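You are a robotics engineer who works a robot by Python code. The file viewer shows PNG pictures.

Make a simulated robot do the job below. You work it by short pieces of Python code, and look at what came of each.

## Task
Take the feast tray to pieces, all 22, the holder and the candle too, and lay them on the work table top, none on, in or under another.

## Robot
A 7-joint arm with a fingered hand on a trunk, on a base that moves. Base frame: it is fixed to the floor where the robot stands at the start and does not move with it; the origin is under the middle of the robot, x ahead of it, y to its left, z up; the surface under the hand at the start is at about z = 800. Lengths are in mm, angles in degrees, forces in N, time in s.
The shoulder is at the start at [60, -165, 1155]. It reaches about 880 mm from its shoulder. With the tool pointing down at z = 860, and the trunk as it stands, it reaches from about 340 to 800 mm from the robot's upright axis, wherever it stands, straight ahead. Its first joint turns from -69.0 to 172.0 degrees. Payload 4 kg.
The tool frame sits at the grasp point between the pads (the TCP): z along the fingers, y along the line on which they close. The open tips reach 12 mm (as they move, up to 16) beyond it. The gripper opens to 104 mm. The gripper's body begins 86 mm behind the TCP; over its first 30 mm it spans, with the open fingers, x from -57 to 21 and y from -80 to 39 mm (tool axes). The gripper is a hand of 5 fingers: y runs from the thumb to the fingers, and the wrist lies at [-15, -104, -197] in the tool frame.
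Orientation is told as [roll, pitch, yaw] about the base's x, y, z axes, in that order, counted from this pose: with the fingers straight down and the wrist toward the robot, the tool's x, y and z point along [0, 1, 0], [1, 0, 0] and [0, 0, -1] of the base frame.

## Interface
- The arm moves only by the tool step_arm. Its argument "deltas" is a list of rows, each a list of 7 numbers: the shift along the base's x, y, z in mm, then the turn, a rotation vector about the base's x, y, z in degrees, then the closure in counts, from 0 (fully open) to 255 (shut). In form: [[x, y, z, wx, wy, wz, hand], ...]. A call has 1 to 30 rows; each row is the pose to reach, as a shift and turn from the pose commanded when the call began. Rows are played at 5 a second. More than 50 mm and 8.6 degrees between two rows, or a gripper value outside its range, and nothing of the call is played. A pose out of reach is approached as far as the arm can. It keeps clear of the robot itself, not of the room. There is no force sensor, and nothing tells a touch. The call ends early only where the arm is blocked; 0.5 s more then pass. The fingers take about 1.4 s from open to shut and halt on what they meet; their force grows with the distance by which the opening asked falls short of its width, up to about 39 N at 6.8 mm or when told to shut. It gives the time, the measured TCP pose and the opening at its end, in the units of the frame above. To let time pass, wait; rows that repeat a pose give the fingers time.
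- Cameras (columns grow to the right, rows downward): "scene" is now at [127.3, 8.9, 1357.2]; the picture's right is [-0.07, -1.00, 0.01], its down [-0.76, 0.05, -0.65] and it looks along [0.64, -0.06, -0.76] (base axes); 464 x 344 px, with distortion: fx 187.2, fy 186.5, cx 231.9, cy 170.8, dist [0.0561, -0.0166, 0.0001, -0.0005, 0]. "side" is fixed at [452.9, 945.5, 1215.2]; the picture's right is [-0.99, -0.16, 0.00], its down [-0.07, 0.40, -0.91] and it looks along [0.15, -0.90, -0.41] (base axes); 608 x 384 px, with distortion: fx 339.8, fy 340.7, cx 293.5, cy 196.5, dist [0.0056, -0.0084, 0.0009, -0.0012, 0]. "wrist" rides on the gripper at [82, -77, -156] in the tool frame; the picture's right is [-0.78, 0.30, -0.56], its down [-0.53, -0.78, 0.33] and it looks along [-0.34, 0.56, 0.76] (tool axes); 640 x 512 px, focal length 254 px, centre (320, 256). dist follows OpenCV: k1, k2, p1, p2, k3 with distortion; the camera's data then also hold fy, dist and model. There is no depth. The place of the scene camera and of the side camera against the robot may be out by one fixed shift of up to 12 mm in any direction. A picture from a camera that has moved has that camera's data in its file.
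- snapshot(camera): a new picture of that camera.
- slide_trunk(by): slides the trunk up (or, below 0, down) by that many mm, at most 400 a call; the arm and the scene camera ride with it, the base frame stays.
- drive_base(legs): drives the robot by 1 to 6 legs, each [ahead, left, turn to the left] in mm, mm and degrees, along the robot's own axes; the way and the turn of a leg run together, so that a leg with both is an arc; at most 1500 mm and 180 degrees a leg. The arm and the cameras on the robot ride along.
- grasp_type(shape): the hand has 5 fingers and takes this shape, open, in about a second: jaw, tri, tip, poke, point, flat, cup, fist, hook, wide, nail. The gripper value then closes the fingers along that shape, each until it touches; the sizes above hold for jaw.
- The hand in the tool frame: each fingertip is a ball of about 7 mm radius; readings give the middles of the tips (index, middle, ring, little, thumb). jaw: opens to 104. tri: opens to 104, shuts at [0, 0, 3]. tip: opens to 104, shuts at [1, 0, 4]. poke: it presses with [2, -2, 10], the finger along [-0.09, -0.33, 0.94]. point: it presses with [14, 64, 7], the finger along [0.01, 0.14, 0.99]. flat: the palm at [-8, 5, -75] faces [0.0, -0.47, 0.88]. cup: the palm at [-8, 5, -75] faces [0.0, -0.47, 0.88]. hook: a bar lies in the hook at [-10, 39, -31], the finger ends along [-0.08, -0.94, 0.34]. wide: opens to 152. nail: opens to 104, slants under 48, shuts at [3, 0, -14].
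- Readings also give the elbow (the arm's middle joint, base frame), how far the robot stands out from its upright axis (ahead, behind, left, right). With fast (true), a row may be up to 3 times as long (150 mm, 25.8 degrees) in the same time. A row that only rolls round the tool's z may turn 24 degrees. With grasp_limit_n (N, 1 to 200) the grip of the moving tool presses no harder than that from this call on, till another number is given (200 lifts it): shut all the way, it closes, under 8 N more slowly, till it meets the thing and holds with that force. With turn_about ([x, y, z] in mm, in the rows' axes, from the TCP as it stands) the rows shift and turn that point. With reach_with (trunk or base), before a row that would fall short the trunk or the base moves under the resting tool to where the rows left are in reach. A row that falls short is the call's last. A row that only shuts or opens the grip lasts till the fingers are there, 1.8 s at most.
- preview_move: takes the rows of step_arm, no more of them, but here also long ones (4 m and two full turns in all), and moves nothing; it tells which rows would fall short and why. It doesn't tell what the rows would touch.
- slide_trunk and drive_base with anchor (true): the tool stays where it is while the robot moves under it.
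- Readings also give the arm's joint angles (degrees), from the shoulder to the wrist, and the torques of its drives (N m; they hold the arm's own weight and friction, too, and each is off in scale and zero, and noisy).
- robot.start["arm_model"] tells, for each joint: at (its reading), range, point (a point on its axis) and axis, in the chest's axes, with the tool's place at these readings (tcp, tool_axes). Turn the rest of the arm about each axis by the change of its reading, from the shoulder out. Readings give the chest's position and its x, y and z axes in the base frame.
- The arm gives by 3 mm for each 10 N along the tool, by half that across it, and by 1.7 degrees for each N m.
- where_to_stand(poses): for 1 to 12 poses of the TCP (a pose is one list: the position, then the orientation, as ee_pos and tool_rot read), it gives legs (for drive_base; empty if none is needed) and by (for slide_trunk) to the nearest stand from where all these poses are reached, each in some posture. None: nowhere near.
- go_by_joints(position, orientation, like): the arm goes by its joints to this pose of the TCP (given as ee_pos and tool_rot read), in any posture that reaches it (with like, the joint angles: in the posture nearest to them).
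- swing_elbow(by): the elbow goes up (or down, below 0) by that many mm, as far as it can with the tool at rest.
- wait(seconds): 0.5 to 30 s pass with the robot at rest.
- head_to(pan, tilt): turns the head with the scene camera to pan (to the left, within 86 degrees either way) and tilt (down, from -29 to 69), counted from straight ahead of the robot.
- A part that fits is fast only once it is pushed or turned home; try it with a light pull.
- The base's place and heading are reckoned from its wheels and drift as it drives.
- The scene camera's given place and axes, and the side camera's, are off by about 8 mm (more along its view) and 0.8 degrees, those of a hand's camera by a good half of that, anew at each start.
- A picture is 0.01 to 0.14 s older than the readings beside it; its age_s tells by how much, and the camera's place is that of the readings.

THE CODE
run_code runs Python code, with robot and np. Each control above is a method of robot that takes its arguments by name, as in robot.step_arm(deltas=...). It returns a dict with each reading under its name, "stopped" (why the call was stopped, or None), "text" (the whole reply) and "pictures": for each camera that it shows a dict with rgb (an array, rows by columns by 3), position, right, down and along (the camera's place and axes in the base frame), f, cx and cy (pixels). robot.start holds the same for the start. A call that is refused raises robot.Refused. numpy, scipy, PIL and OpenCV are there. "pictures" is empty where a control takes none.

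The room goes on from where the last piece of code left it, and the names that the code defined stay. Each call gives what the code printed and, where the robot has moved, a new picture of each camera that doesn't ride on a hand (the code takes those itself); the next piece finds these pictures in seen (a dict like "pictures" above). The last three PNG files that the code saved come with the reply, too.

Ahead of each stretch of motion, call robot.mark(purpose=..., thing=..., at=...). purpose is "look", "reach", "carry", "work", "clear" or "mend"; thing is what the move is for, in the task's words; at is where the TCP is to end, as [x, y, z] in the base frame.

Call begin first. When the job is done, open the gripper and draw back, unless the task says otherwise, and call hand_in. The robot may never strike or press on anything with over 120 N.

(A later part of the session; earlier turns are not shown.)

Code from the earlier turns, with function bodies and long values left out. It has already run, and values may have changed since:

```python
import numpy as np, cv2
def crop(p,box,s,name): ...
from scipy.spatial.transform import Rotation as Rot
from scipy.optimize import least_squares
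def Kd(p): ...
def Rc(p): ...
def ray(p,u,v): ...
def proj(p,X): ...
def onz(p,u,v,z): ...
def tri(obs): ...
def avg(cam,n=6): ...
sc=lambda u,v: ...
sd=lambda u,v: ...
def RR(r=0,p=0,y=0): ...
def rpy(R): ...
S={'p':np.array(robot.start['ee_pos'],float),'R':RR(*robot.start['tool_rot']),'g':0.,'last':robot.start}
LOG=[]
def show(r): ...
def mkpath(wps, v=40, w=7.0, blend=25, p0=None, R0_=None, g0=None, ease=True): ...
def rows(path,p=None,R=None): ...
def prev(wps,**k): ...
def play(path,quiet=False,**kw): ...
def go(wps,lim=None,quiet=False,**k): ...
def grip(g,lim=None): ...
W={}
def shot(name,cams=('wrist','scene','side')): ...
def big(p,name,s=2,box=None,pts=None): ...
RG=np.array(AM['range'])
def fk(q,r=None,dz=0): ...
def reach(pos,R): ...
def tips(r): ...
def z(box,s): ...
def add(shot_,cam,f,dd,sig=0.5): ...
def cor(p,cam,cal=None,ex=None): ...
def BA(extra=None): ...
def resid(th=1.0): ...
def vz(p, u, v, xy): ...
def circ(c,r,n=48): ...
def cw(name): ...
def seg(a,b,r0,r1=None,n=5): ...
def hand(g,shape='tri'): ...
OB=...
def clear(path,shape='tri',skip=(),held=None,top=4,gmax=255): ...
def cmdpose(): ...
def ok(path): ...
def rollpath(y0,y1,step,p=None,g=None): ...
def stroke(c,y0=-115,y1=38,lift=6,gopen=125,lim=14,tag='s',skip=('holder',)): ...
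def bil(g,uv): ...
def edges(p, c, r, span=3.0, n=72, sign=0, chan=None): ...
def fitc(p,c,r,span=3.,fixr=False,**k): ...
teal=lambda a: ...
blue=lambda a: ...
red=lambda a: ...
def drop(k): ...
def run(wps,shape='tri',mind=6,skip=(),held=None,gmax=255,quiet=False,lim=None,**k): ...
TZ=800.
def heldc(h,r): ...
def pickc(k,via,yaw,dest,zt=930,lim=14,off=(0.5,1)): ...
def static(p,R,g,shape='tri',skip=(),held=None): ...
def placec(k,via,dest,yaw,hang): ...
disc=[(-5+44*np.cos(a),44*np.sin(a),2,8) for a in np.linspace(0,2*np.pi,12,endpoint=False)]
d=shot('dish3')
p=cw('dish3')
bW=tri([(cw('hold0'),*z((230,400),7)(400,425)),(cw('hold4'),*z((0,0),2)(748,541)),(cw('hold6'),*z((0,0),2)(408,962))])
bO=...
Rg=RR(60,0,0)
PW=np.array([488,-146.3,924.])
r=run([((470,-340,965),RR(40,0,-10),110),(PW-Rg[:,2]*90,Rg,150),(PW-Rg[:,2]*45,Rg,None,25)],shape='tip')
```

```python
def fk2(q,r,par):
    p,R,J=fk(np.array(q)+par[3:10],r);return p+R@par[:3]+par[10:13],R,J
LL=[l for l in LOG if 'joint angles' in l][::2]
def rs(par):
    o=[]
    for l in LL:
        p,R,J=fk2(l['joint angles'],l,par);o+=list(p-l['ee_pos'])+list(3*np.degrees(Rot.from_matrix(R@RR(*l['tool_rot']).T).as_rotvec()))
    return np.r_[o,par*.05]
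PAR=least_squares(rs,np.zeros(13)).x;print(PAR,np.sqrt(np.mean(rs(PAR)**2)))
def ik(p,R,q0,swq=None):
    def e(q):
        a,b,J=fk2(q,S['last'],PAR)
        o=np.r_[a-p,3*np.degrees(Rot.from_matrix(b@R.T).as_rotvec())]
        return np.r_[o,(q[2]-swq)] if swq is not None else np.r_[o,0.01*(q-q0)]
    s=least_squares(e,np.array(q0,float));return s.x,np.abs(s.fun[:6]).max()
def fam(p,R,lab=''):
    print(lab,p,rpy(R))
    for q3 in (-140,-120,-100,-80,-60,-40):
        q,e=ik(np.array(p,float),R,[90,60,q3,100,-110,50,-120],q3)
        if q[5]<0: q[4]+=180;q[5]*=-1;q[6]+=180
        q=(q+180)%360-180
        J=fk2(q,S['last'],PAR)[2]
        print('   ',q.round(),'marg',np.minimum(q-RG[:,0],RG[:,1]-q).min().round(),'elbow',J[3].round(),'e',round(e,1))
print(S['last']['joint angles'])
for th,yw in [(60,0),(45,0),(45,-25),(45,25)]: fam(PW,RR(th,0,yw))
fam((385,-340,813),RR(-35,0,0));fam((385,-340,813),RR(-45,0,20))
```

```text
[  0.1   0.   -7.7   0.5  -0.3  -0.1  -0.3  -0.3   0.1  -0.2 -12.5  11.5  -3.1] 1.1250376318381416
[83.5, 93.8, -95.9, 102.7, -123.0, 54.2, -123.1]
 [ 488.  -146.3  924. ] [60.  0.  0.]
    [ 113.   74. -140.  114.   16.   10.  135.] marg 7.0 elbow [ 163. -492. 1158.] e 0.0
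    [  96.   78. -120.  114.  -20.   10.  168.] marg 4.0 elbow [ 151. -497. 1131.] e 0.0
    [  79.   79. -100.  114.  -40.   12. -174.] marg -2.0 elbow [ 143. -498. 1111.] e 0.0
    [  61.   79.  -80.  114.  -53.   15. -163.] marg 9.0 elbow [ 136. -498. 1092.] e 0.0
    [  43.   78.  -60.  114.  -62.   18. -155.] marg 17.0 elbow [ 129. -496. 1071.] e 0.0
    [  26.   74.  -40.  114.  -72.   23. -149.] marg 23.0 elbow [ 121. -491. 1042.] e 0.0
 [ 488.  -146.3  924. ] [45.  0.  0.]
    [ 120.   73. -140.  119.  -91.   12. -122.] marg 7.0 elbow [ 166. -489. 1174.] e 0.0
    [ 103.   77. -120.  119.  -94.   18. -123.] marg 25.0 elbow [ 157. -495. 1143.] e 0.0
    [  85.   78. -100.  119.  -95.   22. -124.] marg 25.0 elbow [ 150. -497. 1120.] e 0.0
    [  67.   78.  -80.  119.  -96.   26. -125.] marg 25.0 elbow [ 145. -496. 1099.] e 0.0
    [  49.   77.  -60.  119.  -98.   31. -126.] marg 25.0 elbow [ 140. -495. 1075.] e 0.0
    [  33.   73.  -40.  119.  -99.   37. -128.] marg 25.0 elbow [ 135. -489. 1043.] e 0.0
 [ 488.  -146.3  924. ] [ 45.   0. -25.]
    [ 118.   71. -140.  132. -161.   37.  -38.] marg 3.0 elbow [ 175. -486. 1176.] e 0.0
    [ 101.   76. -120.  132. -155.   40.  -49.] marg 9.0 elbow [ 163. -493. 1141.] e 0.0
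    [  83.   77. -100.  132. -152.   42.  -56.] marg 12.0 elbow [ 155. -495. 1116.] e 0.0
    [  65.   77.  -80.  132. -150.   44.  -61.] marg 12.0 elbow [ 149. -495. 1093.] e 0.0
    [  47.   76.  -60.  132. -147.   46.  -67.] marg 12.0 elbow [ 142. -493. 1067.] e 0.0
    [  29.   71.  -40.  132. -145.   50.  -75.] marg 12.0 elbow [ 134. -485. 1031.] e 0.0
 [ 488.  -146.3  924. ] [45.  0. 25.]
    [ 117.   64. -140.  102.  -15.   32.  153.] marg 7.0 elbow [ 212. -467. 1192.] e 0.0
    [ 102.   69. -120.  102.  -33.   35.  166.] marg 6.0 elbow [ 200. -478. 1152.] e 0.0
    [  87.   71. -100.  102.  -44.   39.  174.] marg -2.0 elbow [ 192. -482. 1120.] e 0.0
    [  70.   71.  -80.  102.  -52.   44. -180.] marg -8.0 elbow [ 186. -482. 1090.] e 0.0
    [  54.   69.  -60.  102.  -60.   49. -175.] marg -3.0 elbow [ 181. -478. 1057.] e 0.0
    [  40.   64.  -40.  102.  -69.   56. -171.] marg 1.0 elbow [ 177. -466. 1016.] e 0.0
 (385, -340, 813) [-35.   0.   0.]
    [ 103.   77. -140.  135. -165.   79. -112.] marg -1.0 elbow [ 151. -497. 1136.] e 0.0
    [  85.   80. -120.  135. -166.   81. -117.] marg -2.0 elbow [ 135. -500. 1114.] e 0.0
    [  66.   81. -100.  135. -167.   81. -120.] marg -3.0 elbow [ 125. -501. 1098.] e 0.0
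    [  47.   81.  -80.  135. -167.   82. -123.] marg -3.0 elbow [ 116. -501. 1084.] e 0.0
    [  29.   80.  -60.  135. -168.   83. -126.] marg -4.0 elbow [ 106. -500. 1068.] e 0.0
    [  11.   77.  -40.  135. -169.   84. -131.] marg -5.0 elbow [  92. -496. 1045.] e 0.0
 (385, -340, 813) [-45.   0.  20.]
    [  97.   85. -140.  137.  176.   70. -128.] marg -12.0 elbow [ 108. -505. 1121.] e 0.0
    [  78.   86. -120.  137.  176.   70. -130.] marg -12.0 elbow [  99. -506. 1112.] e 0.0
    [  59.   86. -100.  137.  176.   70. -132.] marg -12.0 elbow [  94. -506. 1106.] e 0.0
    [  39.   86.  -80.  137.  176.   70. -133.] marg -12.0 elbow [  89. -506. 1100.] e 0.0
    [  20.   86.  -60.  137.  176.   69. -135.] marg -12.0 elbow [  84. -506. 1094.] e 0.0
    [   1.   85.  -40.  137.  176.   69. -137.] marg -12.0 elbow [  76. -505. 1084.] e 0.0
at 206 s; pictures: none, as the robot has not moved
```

```python
def iksw(p,R,sw,q0):
    def e(q):
        a,b,J=fk2(q,S['last'],PAR)
        u=J[5]-J[1];u/=np.linalg.norm(u);h=np.cross(u,[0,0,1.]);h/=np.linalg.norm(h);up=np.cross(h,u)
        d=J[3]-J[1];ang=np.degrees(np.arctan2(d@up,d@h))
        return np.r_[a-p,3*np.degrees(Rot.from_matrix(b@R.T).as_rotvec()),ang-sw]
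    s=least_squares(e,np.array(q0,float));q=s.x
    if q[5]<0: q[4]+=180;q[5]*=-1;q[6]+=180
    return (q+180)%360-180,np.abs(s.fun).max()
def scan(p,r3,sws=(30,15,0,-15,-30,-50)):
    o=[];q=[100,60,-100,100,-110,50,-120]
    for sw in sws:
        q,e=iksw(np.array(p,float),RR(*r3),sw,q)
        m=np.minimum(q-RG[:,0],RG[:,1]-q)
        o.append(f"{sw}:{m.min():.0f}(j{m.argmin()+1}) j6={q[5]:.0f}" if e<1 else f'{sw}:x')
    print(np.round(p),r3,' | '.join(o))
for r3 in [(60,0,-20),(60,0,0),(55,0,-10),(50,0,-10),(50,0,0),(45,0,-10)]: scan(PW,r3)
for r3 in [(60,0,-20),(60,0,0),(55,0,-10),(50,0,-10),(45,0,-10)]: scan(PW+[0,0,115],r3)
for r3 in [(60,0,-20),(60,0,0),(55,0,-10),(50,0,-20),(50,0,0),(50,0,20)]: scan((500,-4,924),r3)
for pos in [(390,-340,813),(500,-370,813),(560,-400,813),(390,170,813),(480,230,813)]:
    for r3 in [(-35,0,-60),(-35,0,-30),(-35,0,0),(-35,0,30)]: scan(pos,r3)
```

```text
[ 488. -146.  924.] (60, 0, -20) 30:-13(j3) j6=24 | 15:-11(j5) j6=20 | 0:9(j5) j6=22 | -15:17(j4) j6=30 | -30:17(j4) j6=40 | -50:17(j4) j6=54
[ 488. -146.  924.] (60, 0, 0) 30:-8(j3) j6=14 | 15:3(j7) j6=10 | 0:18(j7) j6=19 | -15:27(j7) j6=32 | -30:29(j7) j6=45 | -50:27(j7) j6=62
[ 488. -146.  924.] (55, 0, -10) 30:-13(j3) j6=11 | 15:18(j5) j6=9 | 0:21(j4) j6=20 | -15:21(j4) j6=32 | -30:21(j4) j6=45 | -50:21(j4) j6=61
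[ 488. -146.  924.] (50, 0, -10) 30:-13(j3) j6=11 | 15:16(j3) j6=15 | 0:20(j4) j6=25 | -15:20(j4) j6=37 | -30:20(j4) j6=49 | -50:20(j4) j6=65
[ 488. -146.  924.] (50, 0, 0) 30:-11(j3) j6=4 | 15:20(j3) j6=12 | 0:26(j4) j6=25 | -15:26(j4) j6=38 | -30:26(j4) j6=51 | -50:26(j4) j6=68
[ 488. -146.  924.] (45, 0, -10) 30:-13(j3) j6=13 | 15:15(j3) j6=20 | 0:19(j4) j6=31 | -15:19(j4) j6=43 | -30:19(j4) j6=54 | -50:19(j4) j6=70
[ 488. -146. 1039.] (60, 0, -20) 30:-28(j3) j6=15 | 15:-14(j3) j6=19 | 0:12(j4) j6=29 | -15:12(j4) j6=41 | -30:12(j4) j6=53 | -50:12(j4) j6=69
[ 488. -146. 1039.] (60, 0, 0) 30:-24(j3) j6=15 | 15:-5(j3) j6=16 | 0:25(j4) j6=26 | -15:25(j4) j6=38 | -30:25(j4) j6=52 | -50:25(j4) j6=69
[ 488. -146. 1039.] (55, 0, -10) 30:-26(j3) j6=2 | 15:-10(j3) j6=15 | 0:18(j4) j6=28 | -15:18(j4) j6=42 | -30:18(j4) j6=55 | -50:18(j4) j6=72
[ 488. -146. 1039.] (50, 0, -10) 30:-24(j3) j6=6 | 15:-8(j3) j6=20 | 0:18(j4) j6=33 | -15:18(j4) j6=47 | -30:18(j4) j6=60 | -50:18(j4) j6=77
[ 488. -146. 1039.] (45, 0, -10) 30:-21(j3) j6=12 | 15:-4(j3) j6=25 | 0:17(j4) j6=39 | -15:17(j4) j6=52 | -30:17(j4) j6=65 | -50:17(j4) j6=82
[500  -4 924] (60, 0, -20) 30:-5(j5) j6=48 | 15:-12(j5) j6=46 | 0:-12(j5) j6=46 | -15:-5(j5) j6=48 | -30:1(j5) j6=51 | -50:6(j5) j6=57
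[500  -4 924] (60, 0, 0) 30:9(j3) j6=18 | 15:-15(j5) j6=14 | 0:22(j5) j6=18 | -15:25(j4) j6=28 | -30:25(j4) j6=39 | -50:25(j4) j6=54
[500  -4 924] (55, 0, -10) 30:-7(j5) j6=32 | 15:-9(j5) j6=32 | 0:5(j5) j6=35 | -15:14(j5) j6=41 | -30:18(j4) j6=49 | -50:18(j4) j6=60
[500  -4 924] (50, 0, -20) 30:-9(j5) j6=48 | 15:-3(j5) j6=50 | 0:2(j5) j6=54 | -15:5(j5) j6=58 | -30:7(j5) j6=64 | -50:6(j5) j6=71
[500  -4 924] (50, 0, 0) 30:-14(j5) j6=18 | 15:12(j5) j6=21 | 0:23(j4) j6=29 | -15:23(j4) j6=39 | -30:23(j4) j6=50 | -50:23(j4) j6=64
[500  -4 924] (50, 0, 20) 30:12(j3) j6=10 | 15:12(j7) j6=15 | 0:27(j7) j6=26 | -15:30(j7) j6=39 | -30:30(j7) j6=51 | -50:26(j7) j6=68
[ 390 -340  813] (-35, 0, -60) 30:11(j3) j6=100 | 15:4(j6) j6=111 | 0:-6(j6) j6=121 | -15:-14(j6) j6=129 | -30:-18(j6) j6=133 | -50:-18(j6) j6=133
[ 390 -340  813] (-35, 0, -30) 30:4(j3) j6=93 | 15:13(j6) j6=102 | 0:7(j6) j6=108 | -15:-1(j5) j6=113 | -30:-14(j5) j6=115 | -50:-2(j5) j6=113
[ 390 -340  813] (-35, 0, 0) 30:-10(j3) j6=77 | 15:-1(j5) j6=81 | 0:-5(j5) j6=84 | -15:-8(j5) j6=86 | -30:-13(j5) j6=87 | -50:-13(j5) j6=87
[ 390 -340  813] (-35, 0, 30) 30:-15(j5) j6=45 | 15:-6(j5) j6=46 | 0:-15(j3) j6=49 | -15:-16(j3) j6=54 | -30:-15(j3) j6=60 | -50:-11(j3) j6=69
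[ 500 -370  813] (-35, 0, -60) 30:18(j3) j6=95 | 15:11(j6) j6=104 | 0:3(j6) j6=112 | -15:-3(j6) j6=118 | -30:-6(j6) j6=121 | -50:-6(j6) j6=121
[ 500 -370  813] (-35, 0, -30) 30:12(j3) j6=83 | 15:23(j5) j6=91 | 0:13(j5) j6=98 | -15:2(j5) j6=103 | -30:-10(j5) j6=105 | -50:-6(j5) j6=104
[ 500 -370  813] (-35, 0, 0) 30:4(j3) j6=64 | 15:8(j5) j6=70 | 0:4(j5) j6=75 | -15:-0(j5) j6=79 | -30:-6(j5) j6=81 | -50:-14(j5) j6=83
[ 500 -370  813] (-35, 0, 30) 30:-10(j3) j6=35 | 15:7(j5) j6=39 | 0:3(j7) j6=45 | -15:-4(j7) j6=51 | -30:10(j7) j6=58 | -50:13(j5) j6=67
[ 560 -400  813] (-35, 0, -60) 30:22(j3) j6=91 | 15:17(j6) j6=98 | 0:11(j6) j6=104 | -15:6(j6) j6=109 | -30:-6(j5) j6=111 | -50:-5(j5) j6=111
[ 560 -400  813] (-35, 0, -30) 30:17(j3) j6=76 | 15:24(j5) j6=84 | 0:14(j5) j6=90 | -15:3(j5) j6=94 | -30:-9(j5) j6=97 | -50:-7(j5) j6=96
[ 560 -400  813] (-35, 0, 0) 30:10(j3) j6=56 | 15:13(j5) j6=62 | 0:9(j5) j6=67 | -15:3(j5) j6=72 | -30:-3(j5) j6=75 | -50:-12(j5) j6=77
[ 560 -400  813] (-35, 0, 30) 30:3(j3) j6=27 | 15:11(j7) j6=33 | 0:-5(j7) j6=40 | -15:3(j7) j6=47 | -30:15(j7) j6=54 | -50:16(j5) j6=63
[390 170 813] (-35, 0, -60) 30:-7(j2) j6=113 | 15:-5(j6) j6=120 | 0:-11(j6) j6=126 | -15:-17(j6) j6=132 | -30:-22(j6) j6=137 | -50:-27(j6) j6=142
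[390 170 813] (-35, 0, -30) 30:-6(j2) j6=107 | 15:-2(j2) j6=115 | 0:-8(j6) j6=123 | -15:-15(j6) j6=130 | -30:-20(j6) j6=135 | -50:-23(j6) j6=138
[390 170 813] (-35, 0, 0) 30:-2(j2) j6=99 | 15:3(j2) j6=109 | 0:-2(j6) j6=117 | -15:-9(j6) j6=124 | -30:-13(j6) j6=128 | -50:-13(j6) j6=128
[390 170 813] (-35, 0, 30) 30:5(j2) j6=89 | 15:11(j2) j6=98 | 0:9(j6) j6=106 | -15:4(j6) j6=111 | -30:-10(j5) j6=114 | -50:-3(j5) j6=113
[480 230 813] (-35, 0, -60) 30:x | 15:x | 0:x | -15:x | -30:x | -50:x
[480 230 813] (-35, 0, -30) 30:x | 15:x | 0:x | -15:x | -30:x | -50:x
[480 230 813] (-35, 0, 0) 30:-10(j2) j6=93 | 15:-6(j2) j6=99 | 0:-4(j2) j6=104 | -15:-3(j2) j6=108 | -30:-5(j5) j6=111 | -50:-6(j5) j6=111
[480 230 813] (-35, 0, 30) 30:1(j2) j6=79 | 15:5(j2) j6=86 | 0:8(j2) j6=92 | -15:4(j5) j6=97 | -30:-9(j5) j6=99 | -50:-6(j5) j6=99
at 206 s; pictures: none, as the robot has not moved
```

```python
def pv(path):
    pp=path if len(path)<=30 else [path[i] for i in np.linspace(0,len(path)-1,30).round().astype(int)]
    return robot.preview_move(deltas=rows(pp))['text'].split('\n')[0][:130]
for th,yw in [(55,-10),(50,-10),(50,-5),(50,-15),(45,-10),(48,0)]:
    Rg=RR(th,0,yw)
    a=[((460,-400,950),RR(th*.5,0,-22),100),(PW-Rg[:,2]*90,Rg,150),(PW,Rg,None)]
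    b=[(PW+[0,0,118],Rg,None),((450,-280,1020),RR(20,0,-15),None),((400,-365,880),RR(-20,0,-20),None),((400,-365,813),None,None)]
    print(th,yw,'A:',pv(mkpath(a)),'| AB:',pv(mkpath(a+b,v=48,w=8.4)))
```

```text
55 -10 A: every row is in reach | AB: every row is in reach
50 -10 A: every row is in reach | AB: every row is in reach
50 -5 A: every row is in reach | AB: every row is in reach
50 -15 A: every row is in reach | AB: every row is in reach
45 -10 A: every row is in reach | AB: every row is in reach
48 0 A: every row is in reach | AB: every row is in reach
at 206 s; pictures: scene, side
```

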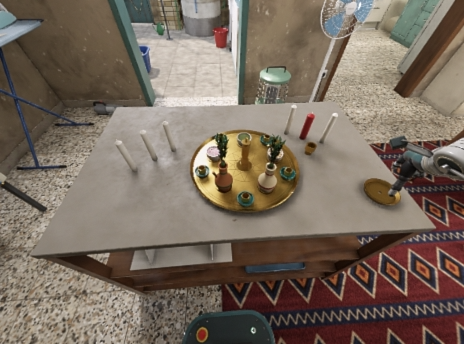

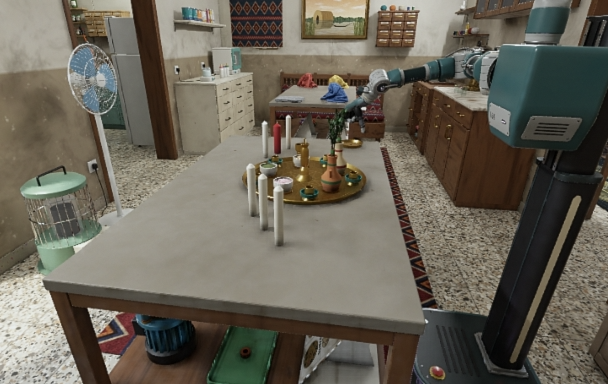

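```python
Rg=RR(55,0,-10)
r=run([((460,-400,950),RR(27,0,-22),100),(PW-Rg[:,2]*90,Rg,150),(PW-Rg[:,2]*35,Rg,None,25)],shape='tip');print(r['fingertips'])
d=shot('sW0');big(d['wrist'],'a.png',5,(180,180,400,400),tips(r));big(avg('side',3),'b.png',10,(300,80,400,200))
```

```text
clear [('sprigW', (6.7, 12, [0.0, -28.0, 3.0])), ('sprigWs', (24.1, 12, [0.0, -28.0, 3.0])), ('jugWn', (29.7, 12, [0.0, -28.0, 3.0]))]
t 209.6 pos [484.3, -176.1, 942.7] rot [55.0, -0.3, -10.1] w 41.5 stop None | cmd [ 483.  -174.5  944.1] [ 55.  -0. -10.]
  q [78.2, 85.9, -96.4, 121.2, -97.4, 12.3, -115.5] tq [5.98, 1.98, 7.67, 0.77, 0.12, -1.18, -0.04] elbow [104.5, -503.7, 1122.8]
[[0.1, 27.8, 3.6], [-9.5, -4.0, -47.5], [-24.8, -6.8, -55.4], [-36.3, -7.9, -62.0], [0.4, -30.1, 3.5]]
at 210 s; pictures: scene, side, a.png, b.png
```

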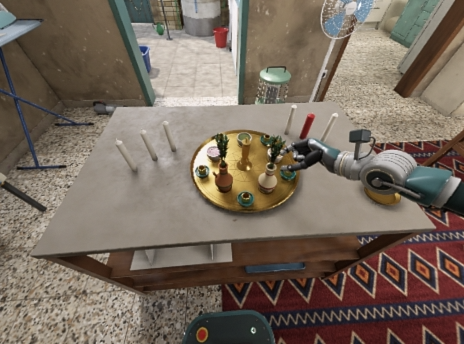

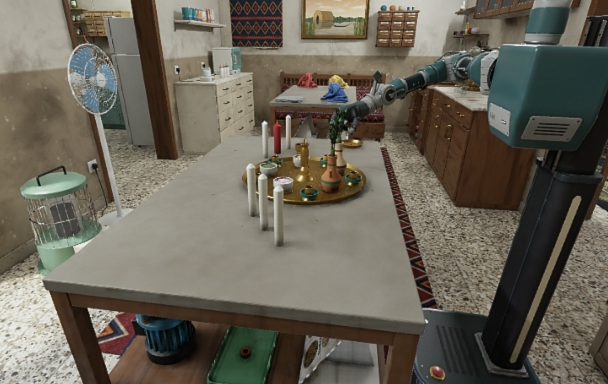

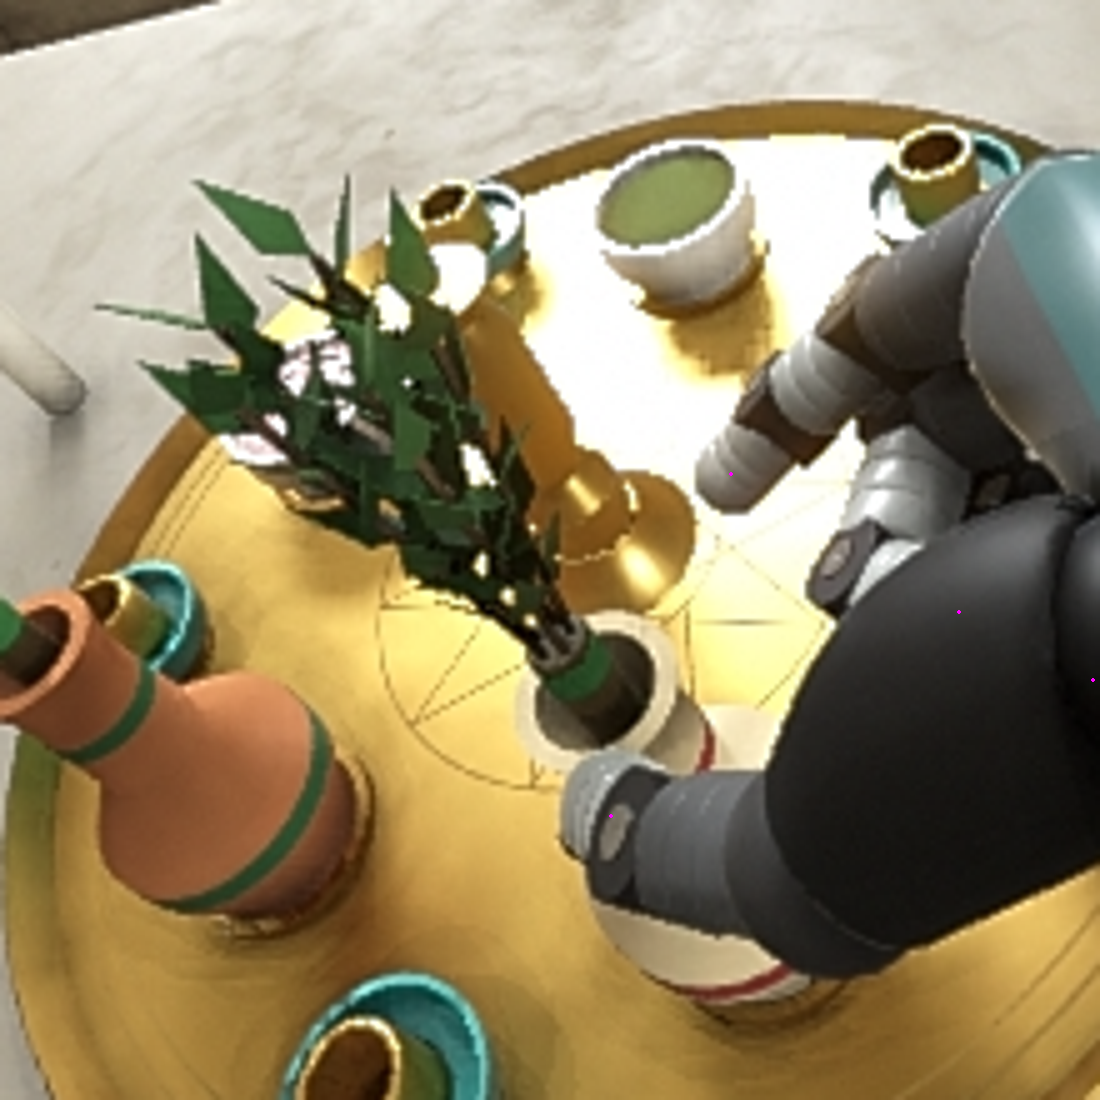

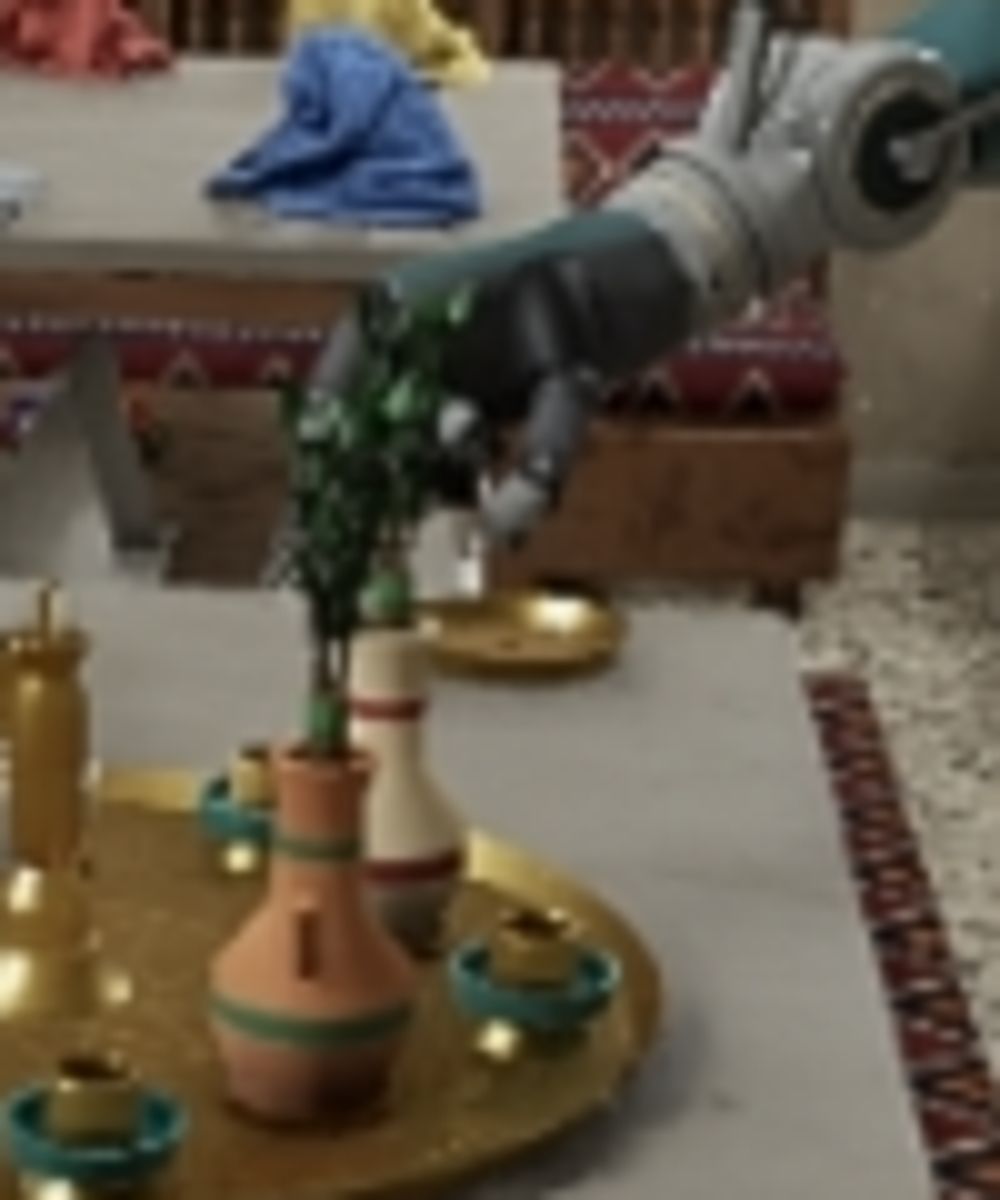

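```python
f=z((180,180),5);p=cw('sW0')
print('top',tri([(p,*f(556,642)),(cw('hold0'),*z((230,400),7)(425,450))]))
print('band',tri([(p,*f(573,667)),(cw('hold0'),*z((230,400),7)(400,425)),(cor(W['sW0']['side'],'side'),*z((300,80),10)(387,596))]))
print('mouth',fitc(p,(487,-146,911),15,3,n=60),onz(p,*f(594,688),911),onz(p,*f(573,667),921),onz(p,*f(556,642),928))
```

```text
top (array([ 488. , -146.2,  929.4]), array([0.7, 0.7]))
band (array([ 488.4, -146.2,  921.1]), array([0.1, 0.3, 0.3]))
mouth (array([ 485.8, -145.9,  911. ]), np.float64(14.936298260093936), 17) [ 489.5 -145.6  911. ] [ 488.4 -146.   921. ] [ 489.5 -145.6  928. ]
at 210 s; pictures: none, as the robot has not moved
```

```python
tg=np.array([488.5,-145.5,922.8])-Rg@[0,-1,3.5]-np.array([1.0,-1.2,-1.0])
r=run([(tg,None,165)],shape='tip',v=16,skip=('sprigWs','sprigW'),mind=3)
r=grip(255,lim=9)
d=shot('sW1');big(d['wrist'],'a.png',5,(180,180,400,400))
robot.mark(purpose='carry',thing='myrtle sprig from the white jug',at=[400,-365,813])
r=go([(S['p']+[0,0,25],None,None)],v=14);print(r['fingertips'])
d=shot('sW2');big(d['wrist'],'c.png',5,(180,180,400,400));big(avg('side',3),'b.png',10,(300,80,400,200))
```

```text
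clear [('jugWn', (6.1, 3, [0.0, -25.0, 3.0])), ('jugW', (54.1, 3, [0.0, -25.0, 3.0])), ('postR', (74.8, 3, [-41.0, 20.0, -45.0]))]
t 210.9 pos [490.2, -148.6, 925.4] rot [55.0, -0.4, -10.2] w 36.0 stop None | cmd [ 488.  -147.3  925.8] [ 55.  -0. -10.]
  q [73.0, 81.5, -94.0, 122.0, -126.3, 12.0, -87.7] tq [6.14, 3.08, 8.5, 0.83, -0.1, -1.1, 0.0] elbow [126.7, -497.1, 1112.7]
t 212.9 pos [490.1, -148.4, 925.3] rot [54.9, -0.4, -10.4] w 7.5 stop None | cmd [ 488.  -147.3  925.8] [ 55.  -0. -10.]
  q [73.0, 81.4, -94.0, 122.0, -126.2, 12.1, -87.8] tq [6.17, 3.35, 8.12, 1.07, -0.04, -1.17, -0.04] elbow [126.7, -497.1, 1112.7]
  tips [[1.2, 8.3, 4.5], [-8.8, -3.9, -51.7], [-23.9, -7.2, -59.4], [-34.0, -8.2, -65.7], [-0.6, -13.3, 2.9]]
t 214.5 pos [487.1, -148.0, 949.2] rot [54.9, -0.3, -10.2] w 8.0 stop None | cmd [ 488.  -147.3  950.8] [ 55.  -0. -10.]
  q [76.5, 82.7, -93.1, 123.6, -117.2, 15.2, -94.3] tq [6.45, 3.17, 8.09, 0.82, 0.09, -1.13, -0.04] elbow [122.4, -501.0, 1118.9]
[[1.2, 8.3, 4.5], [-8.1, -2.2, -59.3], [-25.0, -4.7, -66.0], [-37.6, -5.1, -70.9], [0.2, -13.6, 3.0]]
at 215 s; pictures: scene, side, a.png, c.png, b.png
```

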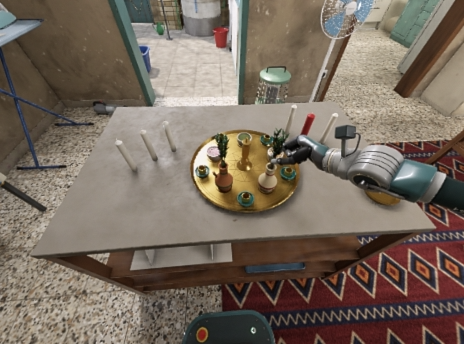

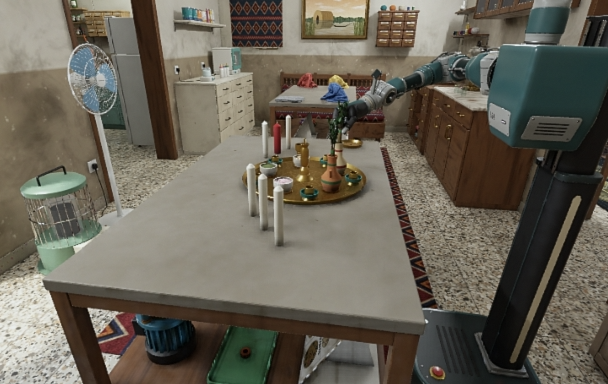

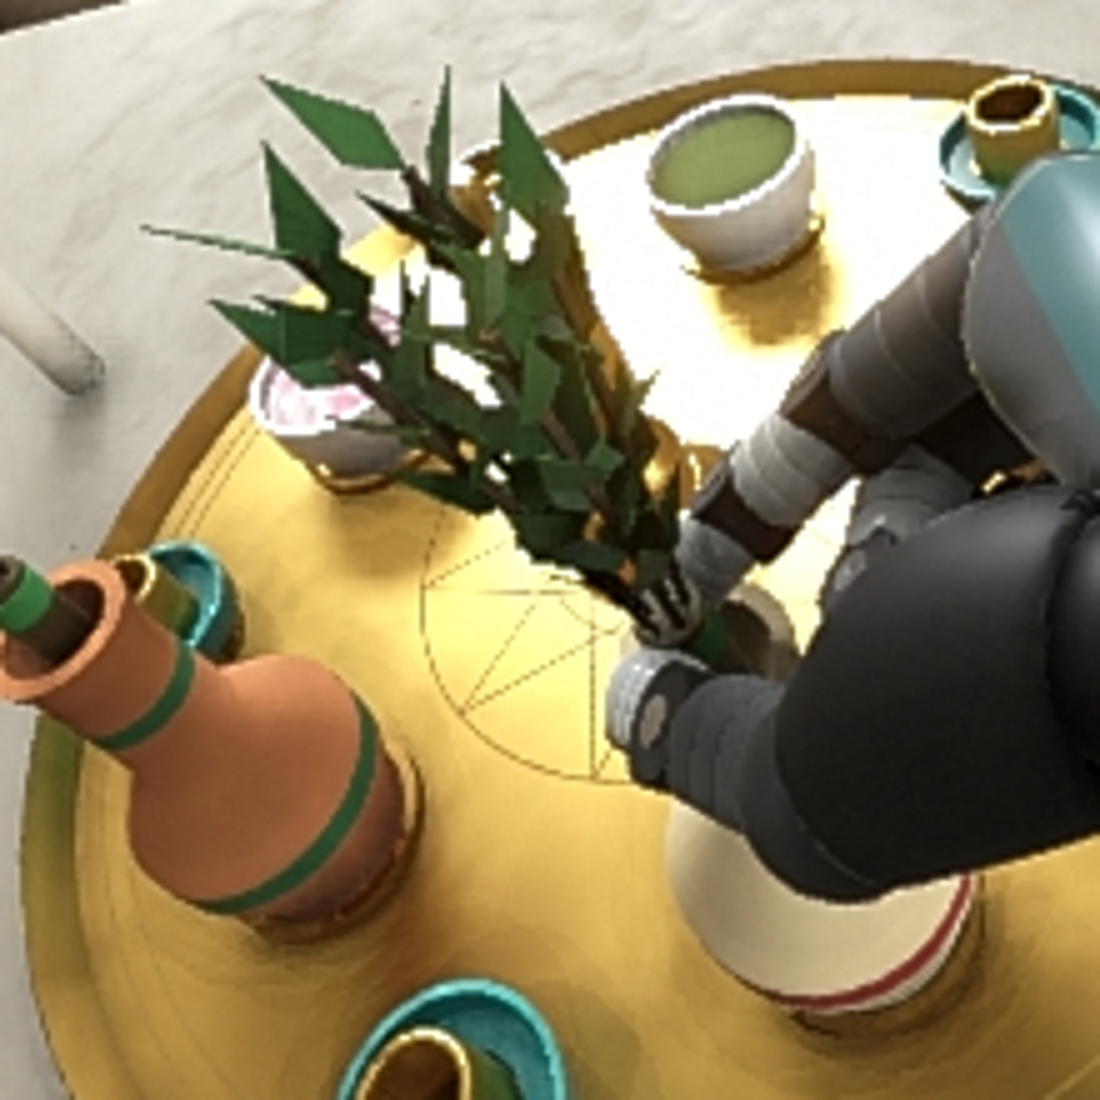

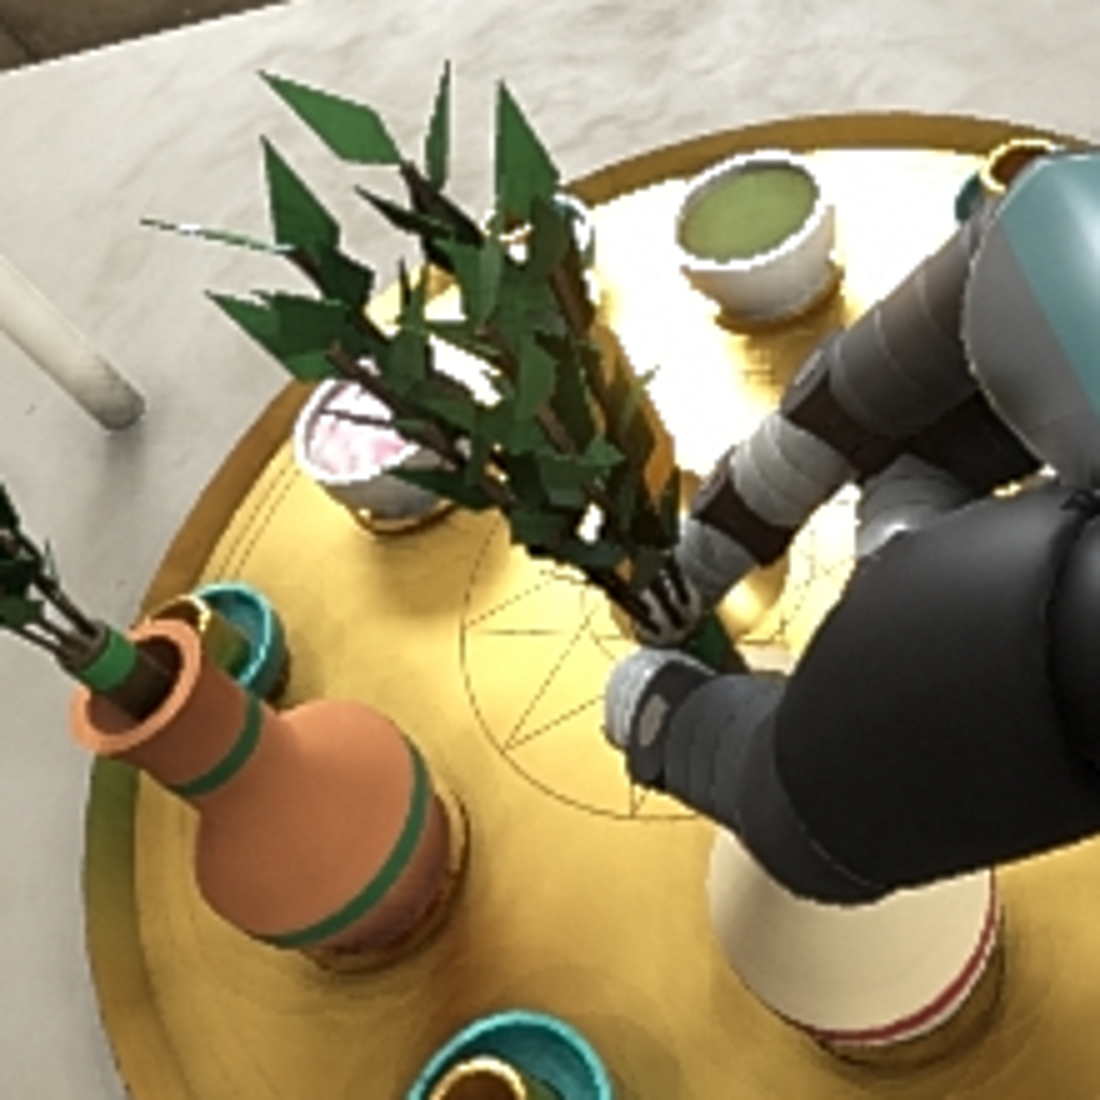

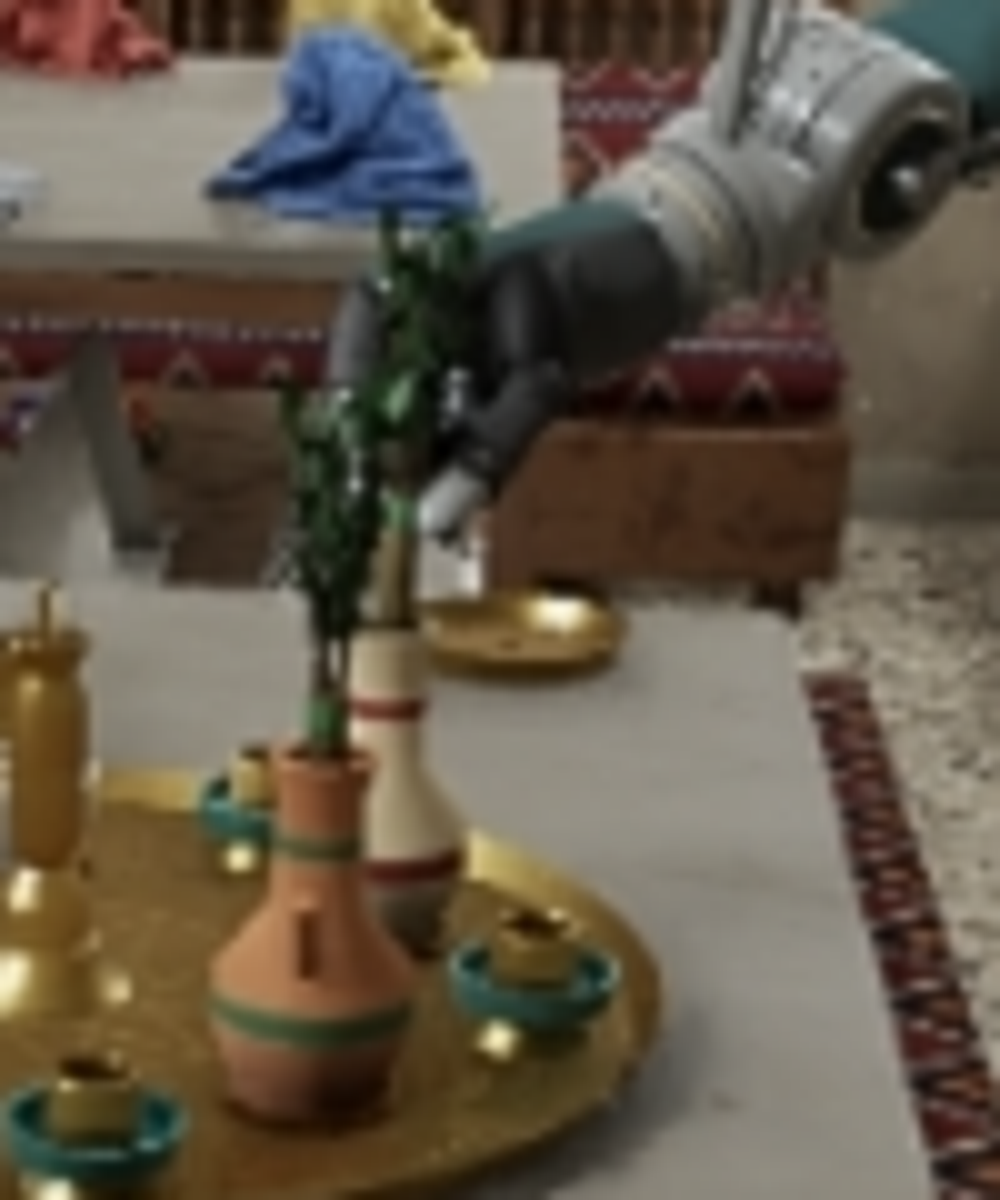

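```python
drop('sprigW sprigWs')
r=run([(S['p']+[1,0,98],None,None)],shape='tip',v=24,gmax=225)
d=shot('sW3');big(avg('side',3),'b.png',9,(300,50,400,180));big(d['scene'],'a.png',9,(230,80,350,200))
```

```text
clear [('jugWn', (30.1, 0, [0.0, -13.0, 3.0])), ('jugW', (81.0, 0, [-41.0, 6.0, -46.0])), ('stem', (93.7, 0, [3.0, 13.0, 4.0]))]
t 216.9 pos [488.7, -147.8, 1046.9] rot [54.9, -0.1, -9.9] w 8.0 stop None | cmd [ 489.  -147.3 1048.8] [ 55.  -0. -10.]
  q [85.4, 84.3, -83.5, 125.1, -94.6, 29.4, -106.2] tq [6.45, 0.63, 8.24, -0.29, 0.03, -1.18, 0.04] elbow [114.1, -500.0, 1130.5]
at 217 s; pictures: scene, side, b.png, a.png
```

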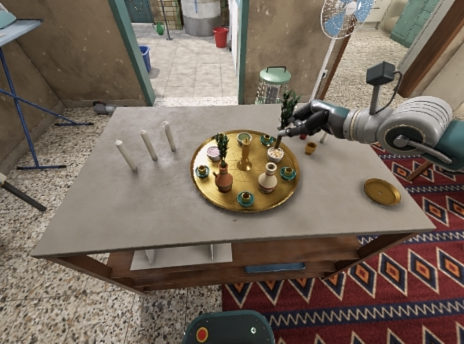

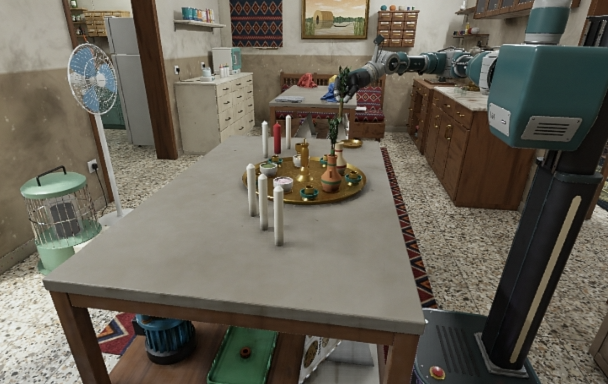

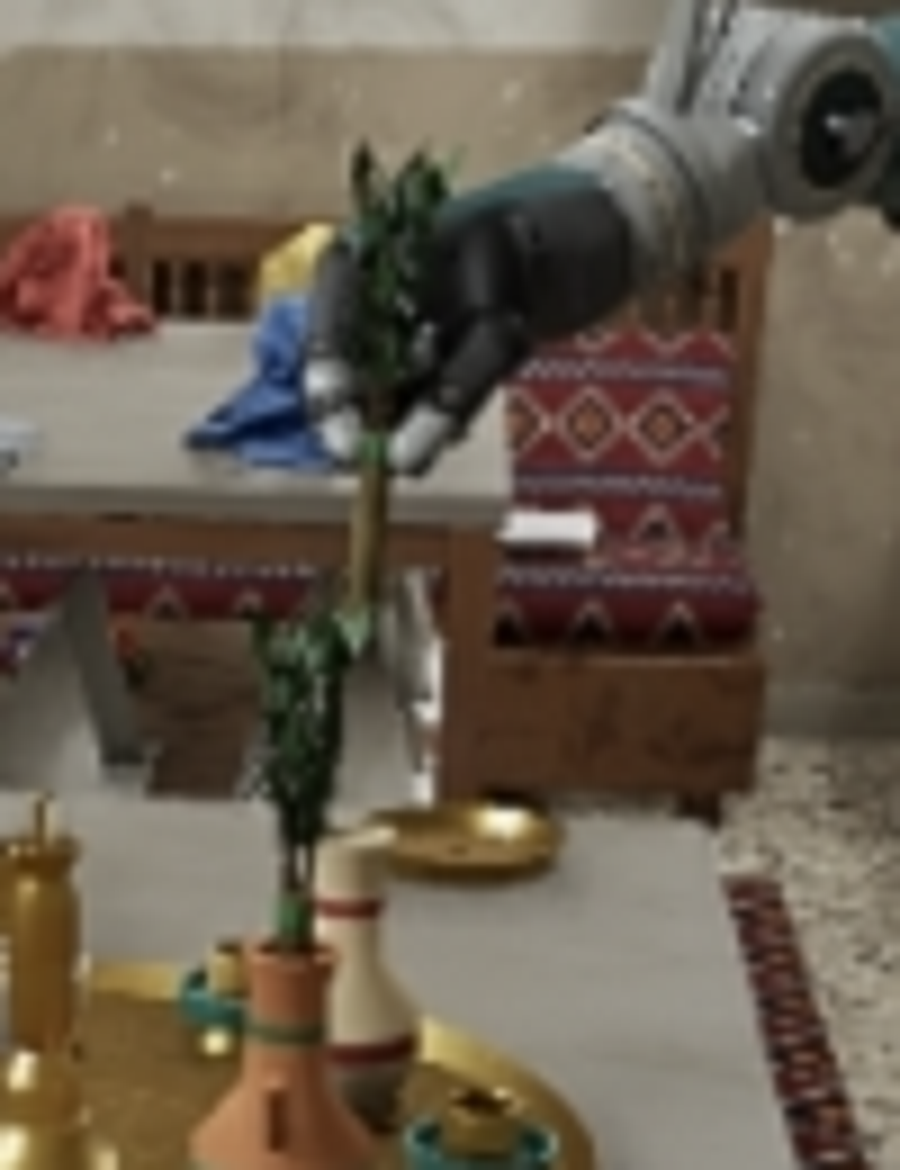

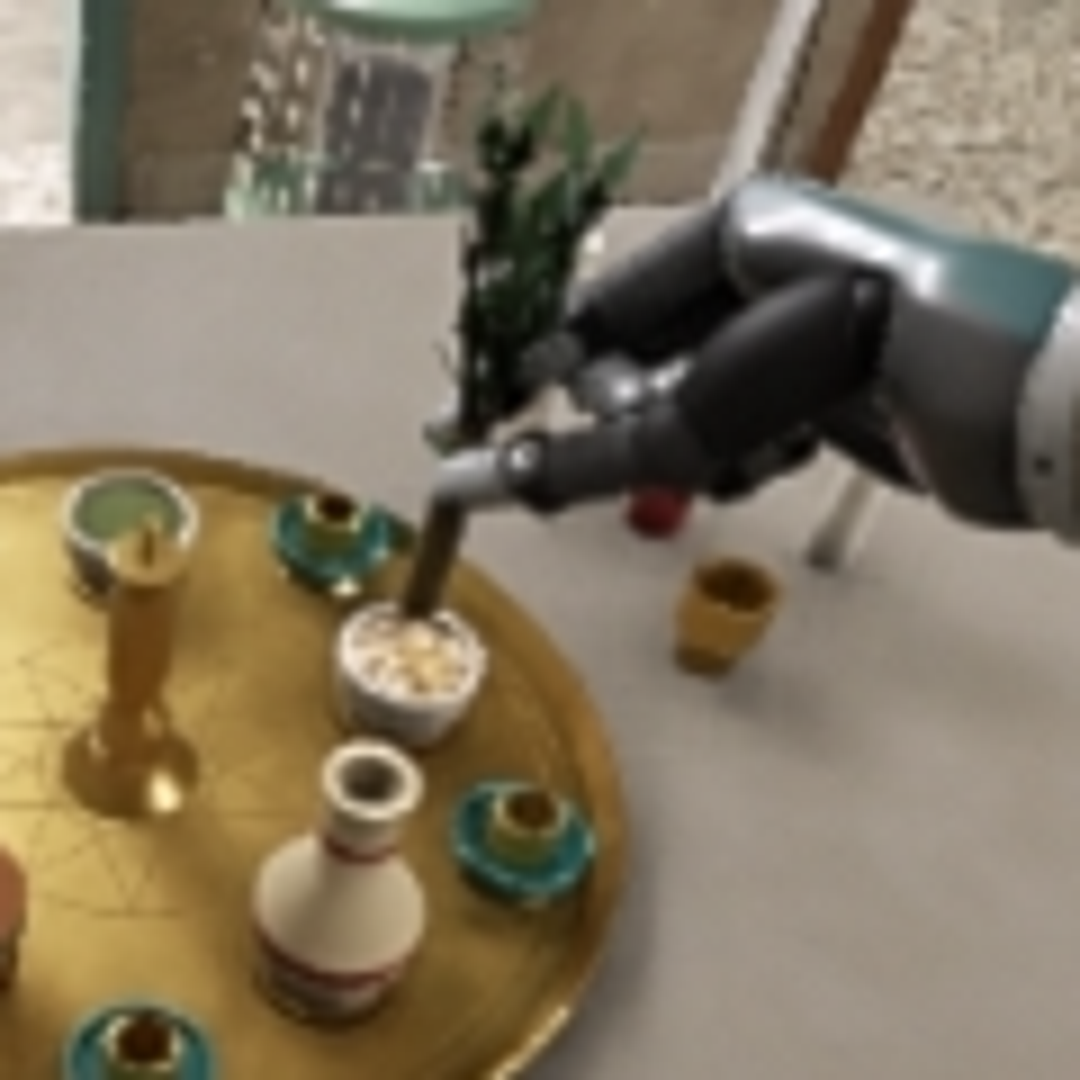

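```python
ax=np.array([np.sin(np.radians(55)),0,-np.cos(np.radians(55))])
sprig=[(*(np.array([0,-2,3.5])+ax*t),r_) for t,r_ in[(-60,7),(-30,7),(0,7),(35,10),(60,16),(85,21)]]
Rl=RR(-23,0,-20)
r=run([((455,-270,1020),RR(22,0,-15),None),((402,-355,875),Rl,None),((400,-358,835),None,None),((400,-358,815),None,None,8)],shape='tip',held=sprig,gmax=225,mind=1);print(r['fingertips'])
d=shot('sW4');big(d['wrist'],'a.png',2);big(d['scene'],'b.png',8,(270,140,410,240))
```

```text
clear [('table', (3.1, 15, [3.0, 13.0, 4.0])), ('tray', (41.6, 15, [70.0, -2.0, -45.0])), ('jugWn', (63.1, 1, [-49.0, -2.0, 38.0]))]
t 221.2 pos [400.9, -358.9, 814.8] rot [-23.3, 0.0, -19.9] w 7.9 stop None | cmd [ 400. -358.  815.] [-23.   0. -20.]
  q [64.7, 79.1, -93.6, 127.1, -153.6, 81.9, -105.8] tq [5.99, 5.94, 6.63, 1.42, -0.45, 0.17, 0.07] elbow [134.3, -493.4, 1107.6]
[[1.2, 8.3, 4.5], [-8.1, -2.2, -59.3], [-25.3, -4.5, -65.5], [-37.6, -5.1, -70.9], [-0.6, -12.7, 3.3]]
at 221 s; pictures: scene, side, a.png, b.png
```

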